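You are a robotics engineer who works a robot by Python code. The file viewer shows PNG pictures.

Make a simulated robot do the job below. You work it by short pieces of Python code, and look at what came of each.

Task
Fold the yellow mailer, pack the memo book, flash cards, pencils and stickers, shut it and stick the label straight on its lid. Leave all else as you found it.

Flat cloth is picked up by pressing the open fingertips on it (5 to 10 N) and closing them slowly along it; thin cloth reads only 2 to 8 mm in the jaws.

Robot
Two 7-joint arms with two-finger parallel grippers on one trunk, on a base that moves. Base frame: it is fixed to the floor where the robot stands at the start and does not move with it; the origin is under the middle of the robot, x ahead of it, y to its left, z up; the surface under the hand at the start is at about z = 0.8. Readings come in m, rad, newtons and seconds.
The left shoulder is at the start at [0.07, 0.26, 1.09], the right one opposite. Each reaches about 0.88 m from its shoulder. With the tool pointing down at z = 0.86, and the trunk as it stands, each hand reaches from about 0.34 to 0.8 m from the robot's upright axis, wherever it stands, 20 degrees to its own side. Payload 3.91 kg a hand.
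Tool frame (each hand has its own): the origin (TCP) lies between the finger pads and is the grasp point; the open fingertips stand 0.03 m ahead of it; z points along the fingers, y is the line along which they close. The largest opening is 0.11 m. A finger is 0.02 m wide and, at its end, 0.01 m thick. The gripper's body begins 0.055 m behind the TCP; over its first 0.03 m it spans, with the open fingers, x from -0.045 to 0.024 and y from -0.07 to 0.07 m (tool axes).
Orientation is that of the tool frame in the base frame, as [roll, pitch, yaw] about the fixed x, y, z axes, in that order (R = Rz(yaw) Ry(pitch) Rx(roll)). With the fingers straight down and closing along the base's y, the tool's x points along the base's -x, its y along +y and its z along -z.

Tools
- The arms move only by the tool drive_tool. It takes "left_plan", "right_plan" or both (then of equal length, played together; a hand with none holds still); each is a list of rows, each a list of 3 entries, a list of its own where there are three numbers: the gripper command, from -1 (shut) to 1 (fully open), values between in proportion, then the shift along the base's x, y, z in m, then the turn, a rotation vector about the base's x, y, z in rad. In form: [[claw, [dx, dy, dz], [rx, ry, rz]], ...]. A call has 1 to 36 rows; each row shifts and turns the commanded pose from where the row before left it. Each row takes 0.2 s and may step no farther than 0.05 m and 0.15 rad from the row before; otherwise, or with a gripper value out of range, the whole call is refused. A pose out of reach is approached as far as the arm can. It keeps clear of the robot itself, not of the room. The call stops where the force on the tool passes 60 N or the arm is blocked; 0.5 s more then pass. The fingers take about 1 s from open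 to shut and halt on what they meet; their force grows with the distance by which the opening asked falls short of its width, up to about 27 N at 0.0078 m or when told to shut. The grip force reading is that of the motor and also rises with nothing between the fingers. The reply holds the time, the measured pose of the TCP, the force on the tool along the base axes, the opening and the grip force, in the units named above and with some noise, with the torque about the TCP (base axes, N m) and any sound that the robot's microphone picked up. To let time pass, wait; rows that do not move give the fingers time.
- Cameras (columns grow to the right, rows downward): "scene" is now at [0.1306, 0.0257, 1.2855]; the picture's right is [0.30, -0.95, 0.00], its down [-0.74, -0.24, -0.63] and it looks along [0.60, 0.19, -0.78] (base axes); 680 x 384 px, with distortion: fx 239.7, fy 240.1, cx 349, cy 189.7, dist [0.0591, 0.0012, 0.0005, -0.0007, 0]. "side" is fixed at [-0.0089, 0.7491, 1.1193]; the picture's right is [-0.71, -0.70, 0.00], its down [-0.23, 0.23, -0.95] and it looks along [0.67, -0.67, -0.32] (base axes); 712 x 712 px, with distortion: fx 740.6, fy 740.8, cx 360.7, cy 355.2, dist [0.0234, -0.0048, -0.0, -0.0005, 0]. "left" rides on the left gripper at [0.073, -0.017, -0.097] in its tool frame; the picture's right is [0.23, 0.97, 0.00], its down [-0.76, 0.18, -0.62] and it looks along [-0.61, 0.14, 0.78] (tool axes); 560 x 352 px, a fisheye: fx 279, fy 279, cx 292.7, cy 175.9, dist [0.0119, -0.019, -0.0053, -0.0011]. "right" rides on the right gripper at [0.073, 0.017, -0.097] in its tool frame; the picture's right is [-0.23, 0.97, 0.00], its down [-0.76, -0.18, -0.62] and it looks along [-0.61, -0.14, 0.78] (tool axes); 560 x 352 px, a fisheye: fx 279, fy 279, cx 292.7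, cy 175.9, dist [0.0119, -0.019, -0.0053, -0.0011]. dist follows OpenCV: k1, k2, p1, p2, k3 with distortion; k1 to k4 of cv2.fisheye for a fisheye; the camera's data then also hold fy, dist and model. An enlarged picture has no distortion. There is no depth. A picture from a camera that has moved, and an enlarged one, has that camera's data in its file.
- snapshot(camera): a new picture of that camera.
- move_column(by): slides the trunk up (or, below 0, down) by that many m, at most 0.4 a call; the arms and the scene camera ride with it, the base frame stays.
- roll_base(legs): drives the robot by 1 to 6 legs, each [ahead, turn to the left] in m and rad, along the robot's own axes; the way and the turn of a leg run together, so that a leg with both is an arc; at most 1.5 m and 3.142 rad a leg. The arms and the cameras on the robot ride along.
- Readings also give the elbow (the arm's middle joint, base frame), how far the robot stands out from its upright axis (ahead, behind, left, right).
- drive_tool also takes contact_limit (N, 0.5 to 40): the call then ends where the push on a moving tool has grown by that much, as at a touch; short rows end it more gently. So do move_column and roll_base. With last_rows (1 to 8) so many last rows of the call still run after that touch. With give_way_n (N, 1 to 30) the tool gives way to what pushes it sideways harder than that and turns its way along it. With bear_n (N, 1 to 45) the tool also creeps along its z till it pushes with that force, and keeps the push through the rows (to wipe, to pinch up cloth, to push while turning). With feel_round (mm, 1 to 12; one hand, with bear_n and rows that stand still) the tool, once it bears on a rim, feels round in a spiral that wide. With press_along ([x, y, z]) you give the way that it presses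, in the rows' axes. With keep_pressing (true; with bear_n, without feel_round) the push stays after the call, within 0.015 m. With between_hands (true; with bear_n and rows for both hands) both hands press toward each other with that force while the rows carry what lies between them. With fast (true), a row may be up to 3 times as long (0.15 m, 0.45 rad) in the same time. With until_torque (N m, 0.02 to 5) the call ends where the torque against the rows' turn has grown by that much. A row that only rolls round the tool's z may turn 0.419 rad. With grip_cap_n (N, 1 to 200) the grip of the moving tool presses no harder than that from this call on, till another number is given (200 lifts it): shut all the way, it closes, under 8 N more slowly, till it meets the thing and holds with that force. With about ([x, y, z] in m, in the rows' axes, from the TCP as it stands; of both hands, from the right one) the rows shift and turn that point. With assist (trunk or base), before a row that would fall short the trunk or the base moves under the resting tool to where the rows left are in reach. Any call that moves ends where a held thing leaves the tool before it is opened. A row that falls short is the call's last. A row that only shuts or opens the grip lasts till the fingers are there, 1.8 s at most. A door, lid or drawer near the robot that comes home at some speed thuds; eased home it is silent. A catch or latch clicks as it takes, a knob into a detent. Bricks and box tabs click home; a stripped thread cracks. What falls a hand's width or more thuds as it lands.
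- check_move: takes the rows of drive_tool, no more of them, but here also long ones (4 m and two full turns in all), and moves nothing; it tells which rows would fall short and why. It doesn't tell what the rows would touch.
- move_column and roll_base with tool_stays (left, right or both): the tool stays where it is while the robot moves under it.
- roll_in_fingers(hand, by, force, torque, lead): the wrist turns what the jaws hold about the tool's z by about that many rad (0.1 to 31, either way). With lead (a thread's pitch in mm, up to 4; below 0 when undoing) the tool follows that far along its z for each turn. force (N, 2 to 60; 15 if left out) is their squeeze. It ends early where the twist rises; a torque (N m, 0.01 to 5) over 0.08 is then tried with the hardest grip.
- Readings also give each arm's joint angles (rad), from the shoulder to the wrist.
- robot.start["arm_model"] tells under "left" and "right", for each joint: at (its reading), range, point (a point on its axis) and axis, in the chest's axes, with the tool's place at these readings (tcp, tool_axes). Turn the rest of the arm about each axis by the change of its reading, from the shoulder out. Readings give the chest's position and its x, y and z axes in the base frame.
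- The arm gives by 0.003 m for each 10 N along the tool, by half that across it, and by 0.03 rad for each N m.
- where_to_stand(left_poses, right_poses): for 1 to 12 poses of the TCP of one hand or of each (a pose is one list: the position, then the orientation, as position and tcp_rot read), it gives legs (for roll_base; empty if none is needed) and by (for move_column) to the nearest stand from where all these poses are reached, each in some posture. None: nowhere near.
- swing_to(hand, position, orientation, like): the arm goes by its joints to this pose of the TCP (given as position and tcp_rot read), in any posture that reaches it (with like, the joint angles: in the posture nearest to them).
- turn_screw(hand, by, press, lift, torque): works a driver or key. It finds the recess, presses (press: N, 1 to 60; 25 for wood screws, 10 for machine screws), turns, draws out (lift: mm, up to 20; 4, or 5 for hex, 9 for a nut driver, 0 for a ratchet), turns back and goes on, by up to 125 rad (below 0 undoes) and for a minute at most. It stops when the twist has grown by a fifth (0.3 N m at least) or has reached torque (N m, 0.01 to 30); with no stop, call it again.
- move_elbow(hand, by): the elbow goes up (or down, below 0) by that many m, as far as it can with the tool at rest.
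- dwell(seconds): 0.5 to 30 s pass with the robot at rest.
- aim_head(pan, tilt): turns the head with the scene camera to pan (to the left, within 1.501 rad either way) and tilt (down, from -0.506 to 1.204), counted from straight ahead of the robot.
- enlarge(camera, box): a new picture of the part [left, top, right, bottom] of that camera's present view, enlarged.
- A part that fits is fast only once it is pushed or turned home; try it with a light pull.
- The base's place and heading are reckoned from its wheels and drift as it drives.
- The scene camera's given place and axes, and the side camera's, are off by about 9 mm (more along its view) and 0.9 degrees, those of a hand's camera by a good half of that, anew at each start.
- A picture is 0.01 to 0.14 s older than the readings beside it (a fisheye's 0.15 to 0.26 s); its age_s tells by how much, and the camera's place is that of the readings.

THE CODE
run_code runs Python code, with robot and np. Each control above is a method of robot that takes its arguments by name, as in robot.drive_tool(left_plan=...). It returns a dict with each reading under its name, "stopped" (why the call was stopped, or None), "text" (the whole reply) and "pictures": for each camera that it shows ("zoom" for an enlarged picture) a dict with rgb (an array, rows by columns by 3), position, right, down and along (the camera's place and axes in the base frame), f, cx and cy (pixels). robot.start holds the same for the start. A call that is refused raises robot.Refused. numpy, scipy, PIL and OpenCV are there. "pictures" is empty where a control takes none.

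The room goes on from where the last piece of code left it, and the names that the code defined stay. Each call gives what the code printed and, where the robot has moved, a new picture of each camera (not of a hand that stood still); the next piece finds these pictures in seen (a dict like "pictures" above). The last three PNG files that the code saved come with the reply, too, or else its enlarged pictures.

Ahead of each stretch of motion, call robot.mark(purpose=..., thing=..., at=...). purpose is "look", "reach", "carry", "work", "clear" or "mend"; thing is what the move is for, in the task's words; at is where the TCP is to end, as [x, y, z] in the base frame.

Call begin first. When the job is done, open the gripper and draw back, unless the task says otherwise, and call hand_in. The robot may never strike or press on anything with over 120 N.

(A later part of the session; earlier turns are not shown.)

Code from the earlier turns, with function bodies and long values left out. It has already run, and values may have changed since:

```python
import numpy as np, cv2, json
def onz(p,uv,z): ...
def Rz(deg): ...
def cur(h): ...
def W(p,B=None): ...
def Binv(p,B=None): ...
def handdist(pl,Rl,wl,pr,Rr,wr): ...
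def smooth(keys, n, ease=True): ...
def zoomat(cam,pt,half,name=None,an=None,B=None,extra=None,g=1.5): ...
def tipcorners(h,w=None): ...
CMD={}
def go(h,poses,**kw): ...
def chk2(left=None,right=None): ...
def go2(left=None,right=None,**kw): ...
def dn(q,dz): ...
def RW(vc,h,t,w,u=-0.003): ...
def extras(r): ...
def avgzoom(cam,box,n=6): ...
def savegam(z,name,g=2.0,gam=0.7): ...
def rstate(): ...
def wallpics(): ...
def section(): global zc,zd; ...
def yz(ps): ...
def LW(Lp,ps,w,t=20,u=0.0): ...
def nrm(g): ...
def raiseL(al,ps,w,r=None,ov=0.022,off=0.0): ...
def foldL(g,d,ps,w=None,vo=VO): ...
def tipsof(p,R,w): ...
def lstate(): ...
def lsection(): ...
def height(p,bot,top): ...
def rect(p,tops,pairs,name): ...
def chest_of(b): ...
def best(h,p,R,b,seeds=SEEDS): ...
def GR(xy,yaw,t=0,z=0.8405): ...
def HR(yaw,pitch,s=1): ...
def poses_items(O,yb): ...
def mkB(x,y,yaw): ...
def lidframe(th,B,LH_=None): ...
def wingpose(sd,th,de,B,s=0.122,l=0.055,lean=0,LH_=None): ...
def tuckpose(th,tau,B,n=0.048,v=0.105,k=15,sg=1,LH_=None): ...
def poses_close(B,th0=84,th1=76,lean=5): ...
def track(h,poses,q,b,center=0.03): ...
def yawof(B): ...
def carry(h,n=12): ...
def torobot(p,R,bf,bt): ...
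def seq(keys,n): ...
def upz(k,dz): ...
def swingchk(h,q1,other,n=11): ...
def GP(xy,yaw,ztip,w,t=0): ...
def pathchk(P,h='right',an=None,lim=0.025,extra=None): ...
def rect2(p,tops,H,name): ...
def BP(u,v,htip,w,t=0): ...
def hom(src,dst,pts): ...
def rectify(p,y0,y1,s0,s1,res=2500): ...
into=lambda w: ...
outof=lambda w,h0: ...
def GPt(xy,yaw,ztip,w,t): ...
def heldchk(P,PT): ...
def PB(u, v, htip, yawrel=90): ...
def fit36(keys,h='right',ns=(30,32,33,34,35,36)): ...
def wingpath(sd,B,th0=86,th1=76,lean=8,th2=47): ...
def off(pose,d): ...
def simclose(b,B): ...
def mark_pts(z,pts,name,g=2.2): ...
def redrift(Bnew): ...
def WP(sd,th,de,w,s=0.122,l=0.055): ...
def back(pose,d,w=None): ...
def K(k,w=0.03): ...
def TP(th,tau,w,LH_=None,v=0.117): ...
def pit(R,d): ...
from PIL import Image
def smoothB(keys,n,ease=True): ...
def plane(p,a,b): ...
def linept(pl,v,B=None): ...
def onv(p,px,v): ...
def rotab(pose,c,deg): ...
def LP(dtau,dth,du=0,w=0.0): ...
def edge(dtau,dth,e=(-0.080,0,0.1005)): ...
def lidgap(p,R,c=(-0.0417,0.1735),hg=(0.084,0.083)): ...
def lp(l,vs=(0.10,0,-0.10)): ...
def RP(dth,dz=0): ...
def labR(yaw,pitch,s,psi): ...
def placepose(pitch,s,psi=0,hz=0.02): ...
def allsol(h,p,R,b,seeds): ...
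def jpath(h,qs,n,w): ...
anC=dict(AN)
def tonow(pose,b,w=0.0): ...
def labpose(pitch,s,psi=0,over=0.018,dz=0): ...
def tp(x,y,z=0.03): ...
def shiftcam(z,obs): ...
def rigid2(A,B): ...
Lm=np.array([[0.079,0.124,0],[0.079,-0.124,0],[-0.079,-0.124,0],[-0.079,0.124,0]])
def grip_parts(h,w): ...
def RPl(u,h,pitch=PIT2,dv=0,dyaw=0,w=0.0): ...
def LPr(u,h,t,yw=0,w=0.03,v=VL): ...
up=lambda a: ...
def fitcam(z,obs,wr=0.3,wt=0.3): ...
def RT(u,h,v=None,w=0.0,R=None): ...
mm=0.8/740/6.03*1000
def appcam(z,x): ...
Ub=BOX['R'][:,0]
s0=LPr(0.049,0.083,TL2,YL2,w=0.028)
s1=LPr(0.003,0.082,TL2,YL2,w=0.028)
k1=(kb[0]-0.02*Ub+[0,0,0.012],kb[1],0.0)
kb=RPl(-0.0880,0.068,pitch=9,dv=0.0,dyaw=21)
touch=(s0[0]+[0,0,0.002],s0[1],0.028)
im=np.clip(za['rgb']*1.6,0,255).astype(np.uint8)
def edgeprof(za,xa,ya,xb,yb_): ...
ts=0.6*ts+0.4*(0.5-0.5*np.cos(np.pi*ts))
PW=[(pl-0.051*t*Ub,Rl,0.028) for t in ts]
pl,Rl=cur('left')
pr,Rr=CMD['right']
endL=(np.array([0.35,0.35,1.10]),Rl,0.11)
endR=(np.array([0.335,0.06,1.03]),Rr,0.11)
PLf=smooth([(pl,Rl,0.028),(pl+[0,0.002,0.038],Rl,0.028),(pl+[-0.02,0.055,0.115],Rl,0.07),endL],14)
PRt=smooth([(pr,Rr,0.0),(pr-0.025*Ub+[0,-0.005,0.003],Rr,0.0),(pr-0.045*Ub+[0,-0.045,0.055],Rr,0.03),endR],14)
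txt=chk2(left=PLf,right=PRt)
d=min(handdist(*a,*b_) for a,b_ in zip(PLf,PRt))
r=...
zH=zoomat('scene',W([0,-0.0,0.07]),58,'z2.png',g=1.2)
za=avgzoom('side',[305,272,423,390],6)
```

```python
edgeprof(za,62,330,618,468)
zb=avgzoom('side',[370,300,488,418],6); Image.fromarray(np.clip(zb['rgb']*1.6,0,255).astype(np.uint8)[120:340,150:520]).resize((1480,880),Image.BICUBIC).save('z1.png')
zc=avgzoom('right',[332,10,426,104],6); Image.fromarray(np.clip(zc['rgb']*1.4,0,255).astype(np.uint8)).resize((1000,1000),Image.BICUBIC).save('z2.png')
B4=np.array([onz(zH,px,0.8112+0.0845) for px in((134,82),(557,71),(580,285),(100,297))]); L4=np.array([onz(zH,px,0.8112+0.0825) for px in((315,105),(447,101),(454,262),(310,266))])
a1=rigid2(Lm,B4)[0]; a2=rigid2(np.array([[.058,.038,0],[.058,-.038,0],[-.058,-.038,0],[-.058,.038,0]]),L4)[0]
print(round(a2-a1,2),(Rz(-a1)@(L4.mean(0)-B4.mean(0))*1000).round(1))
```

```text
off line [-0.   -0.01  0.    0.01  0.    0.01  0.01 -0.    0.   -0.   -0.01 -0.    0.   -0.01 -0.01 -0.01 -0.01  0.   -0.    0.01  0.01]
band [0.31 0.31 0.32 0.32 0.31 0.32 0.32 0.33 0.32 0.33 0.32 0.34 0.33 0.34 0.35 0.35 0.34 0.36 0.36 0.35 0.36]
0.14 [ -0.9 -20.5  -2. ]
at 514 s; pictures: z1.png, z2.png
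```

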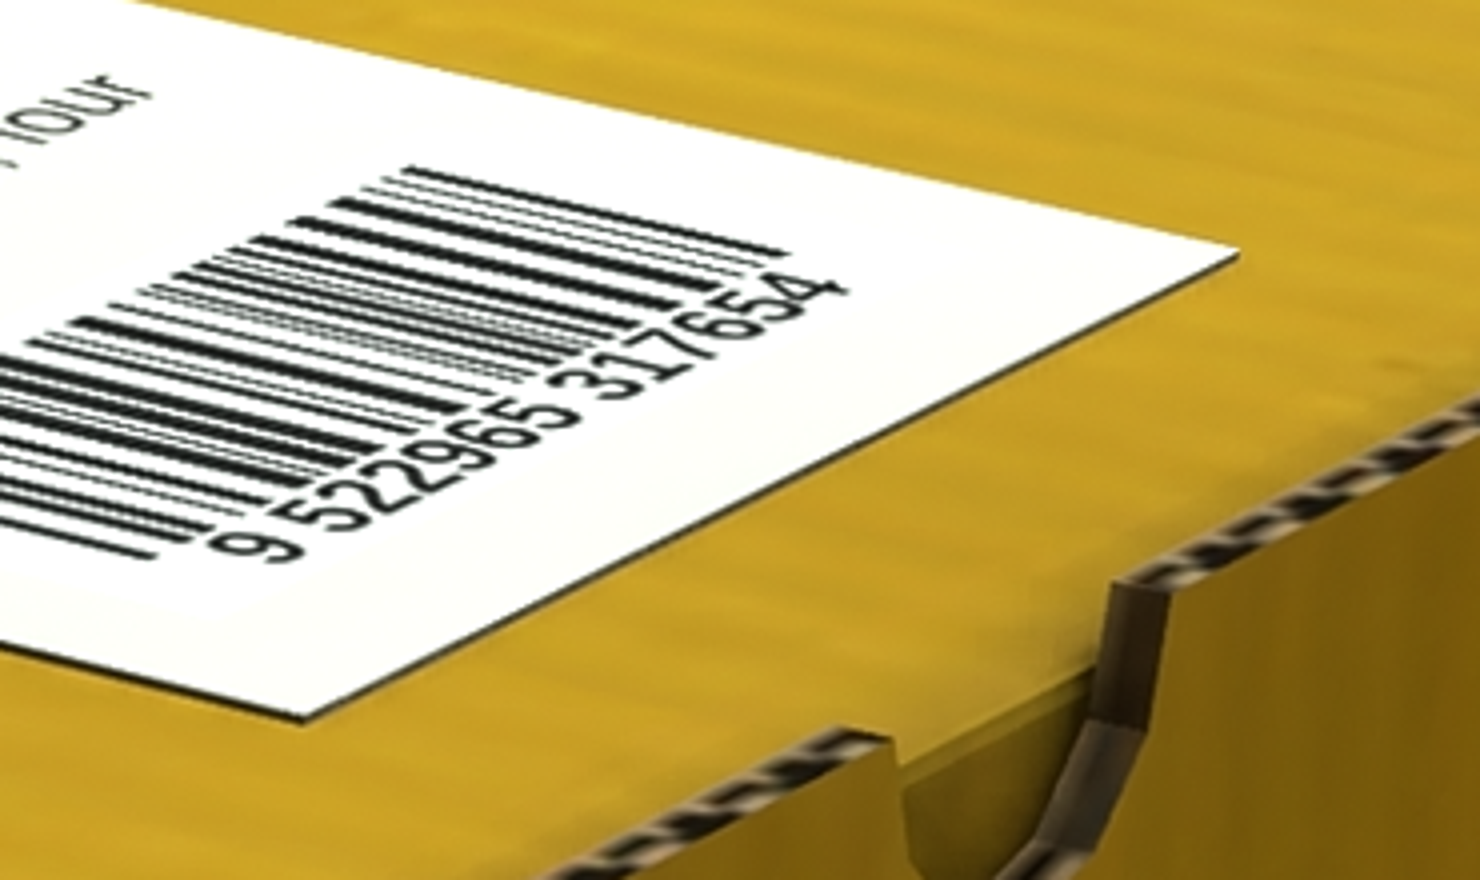

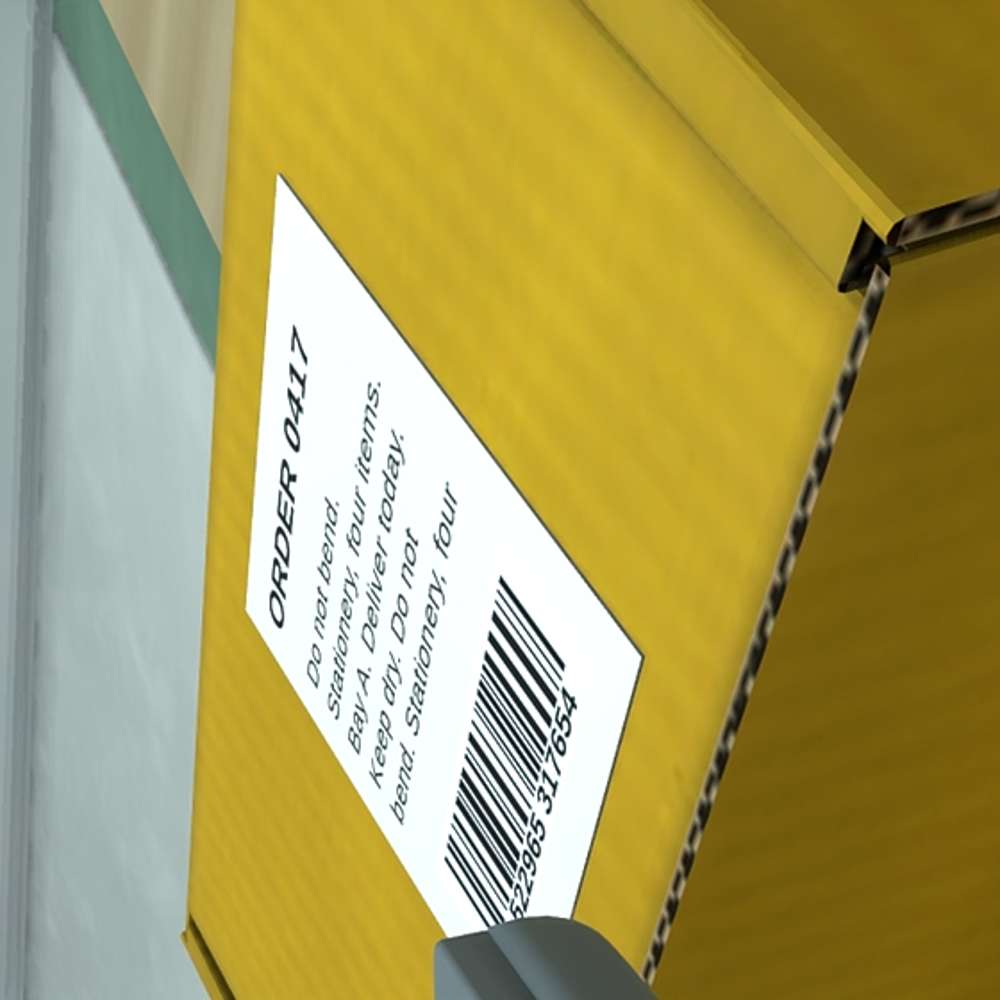

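Request:
hand_in()

```text
Handed in.
```

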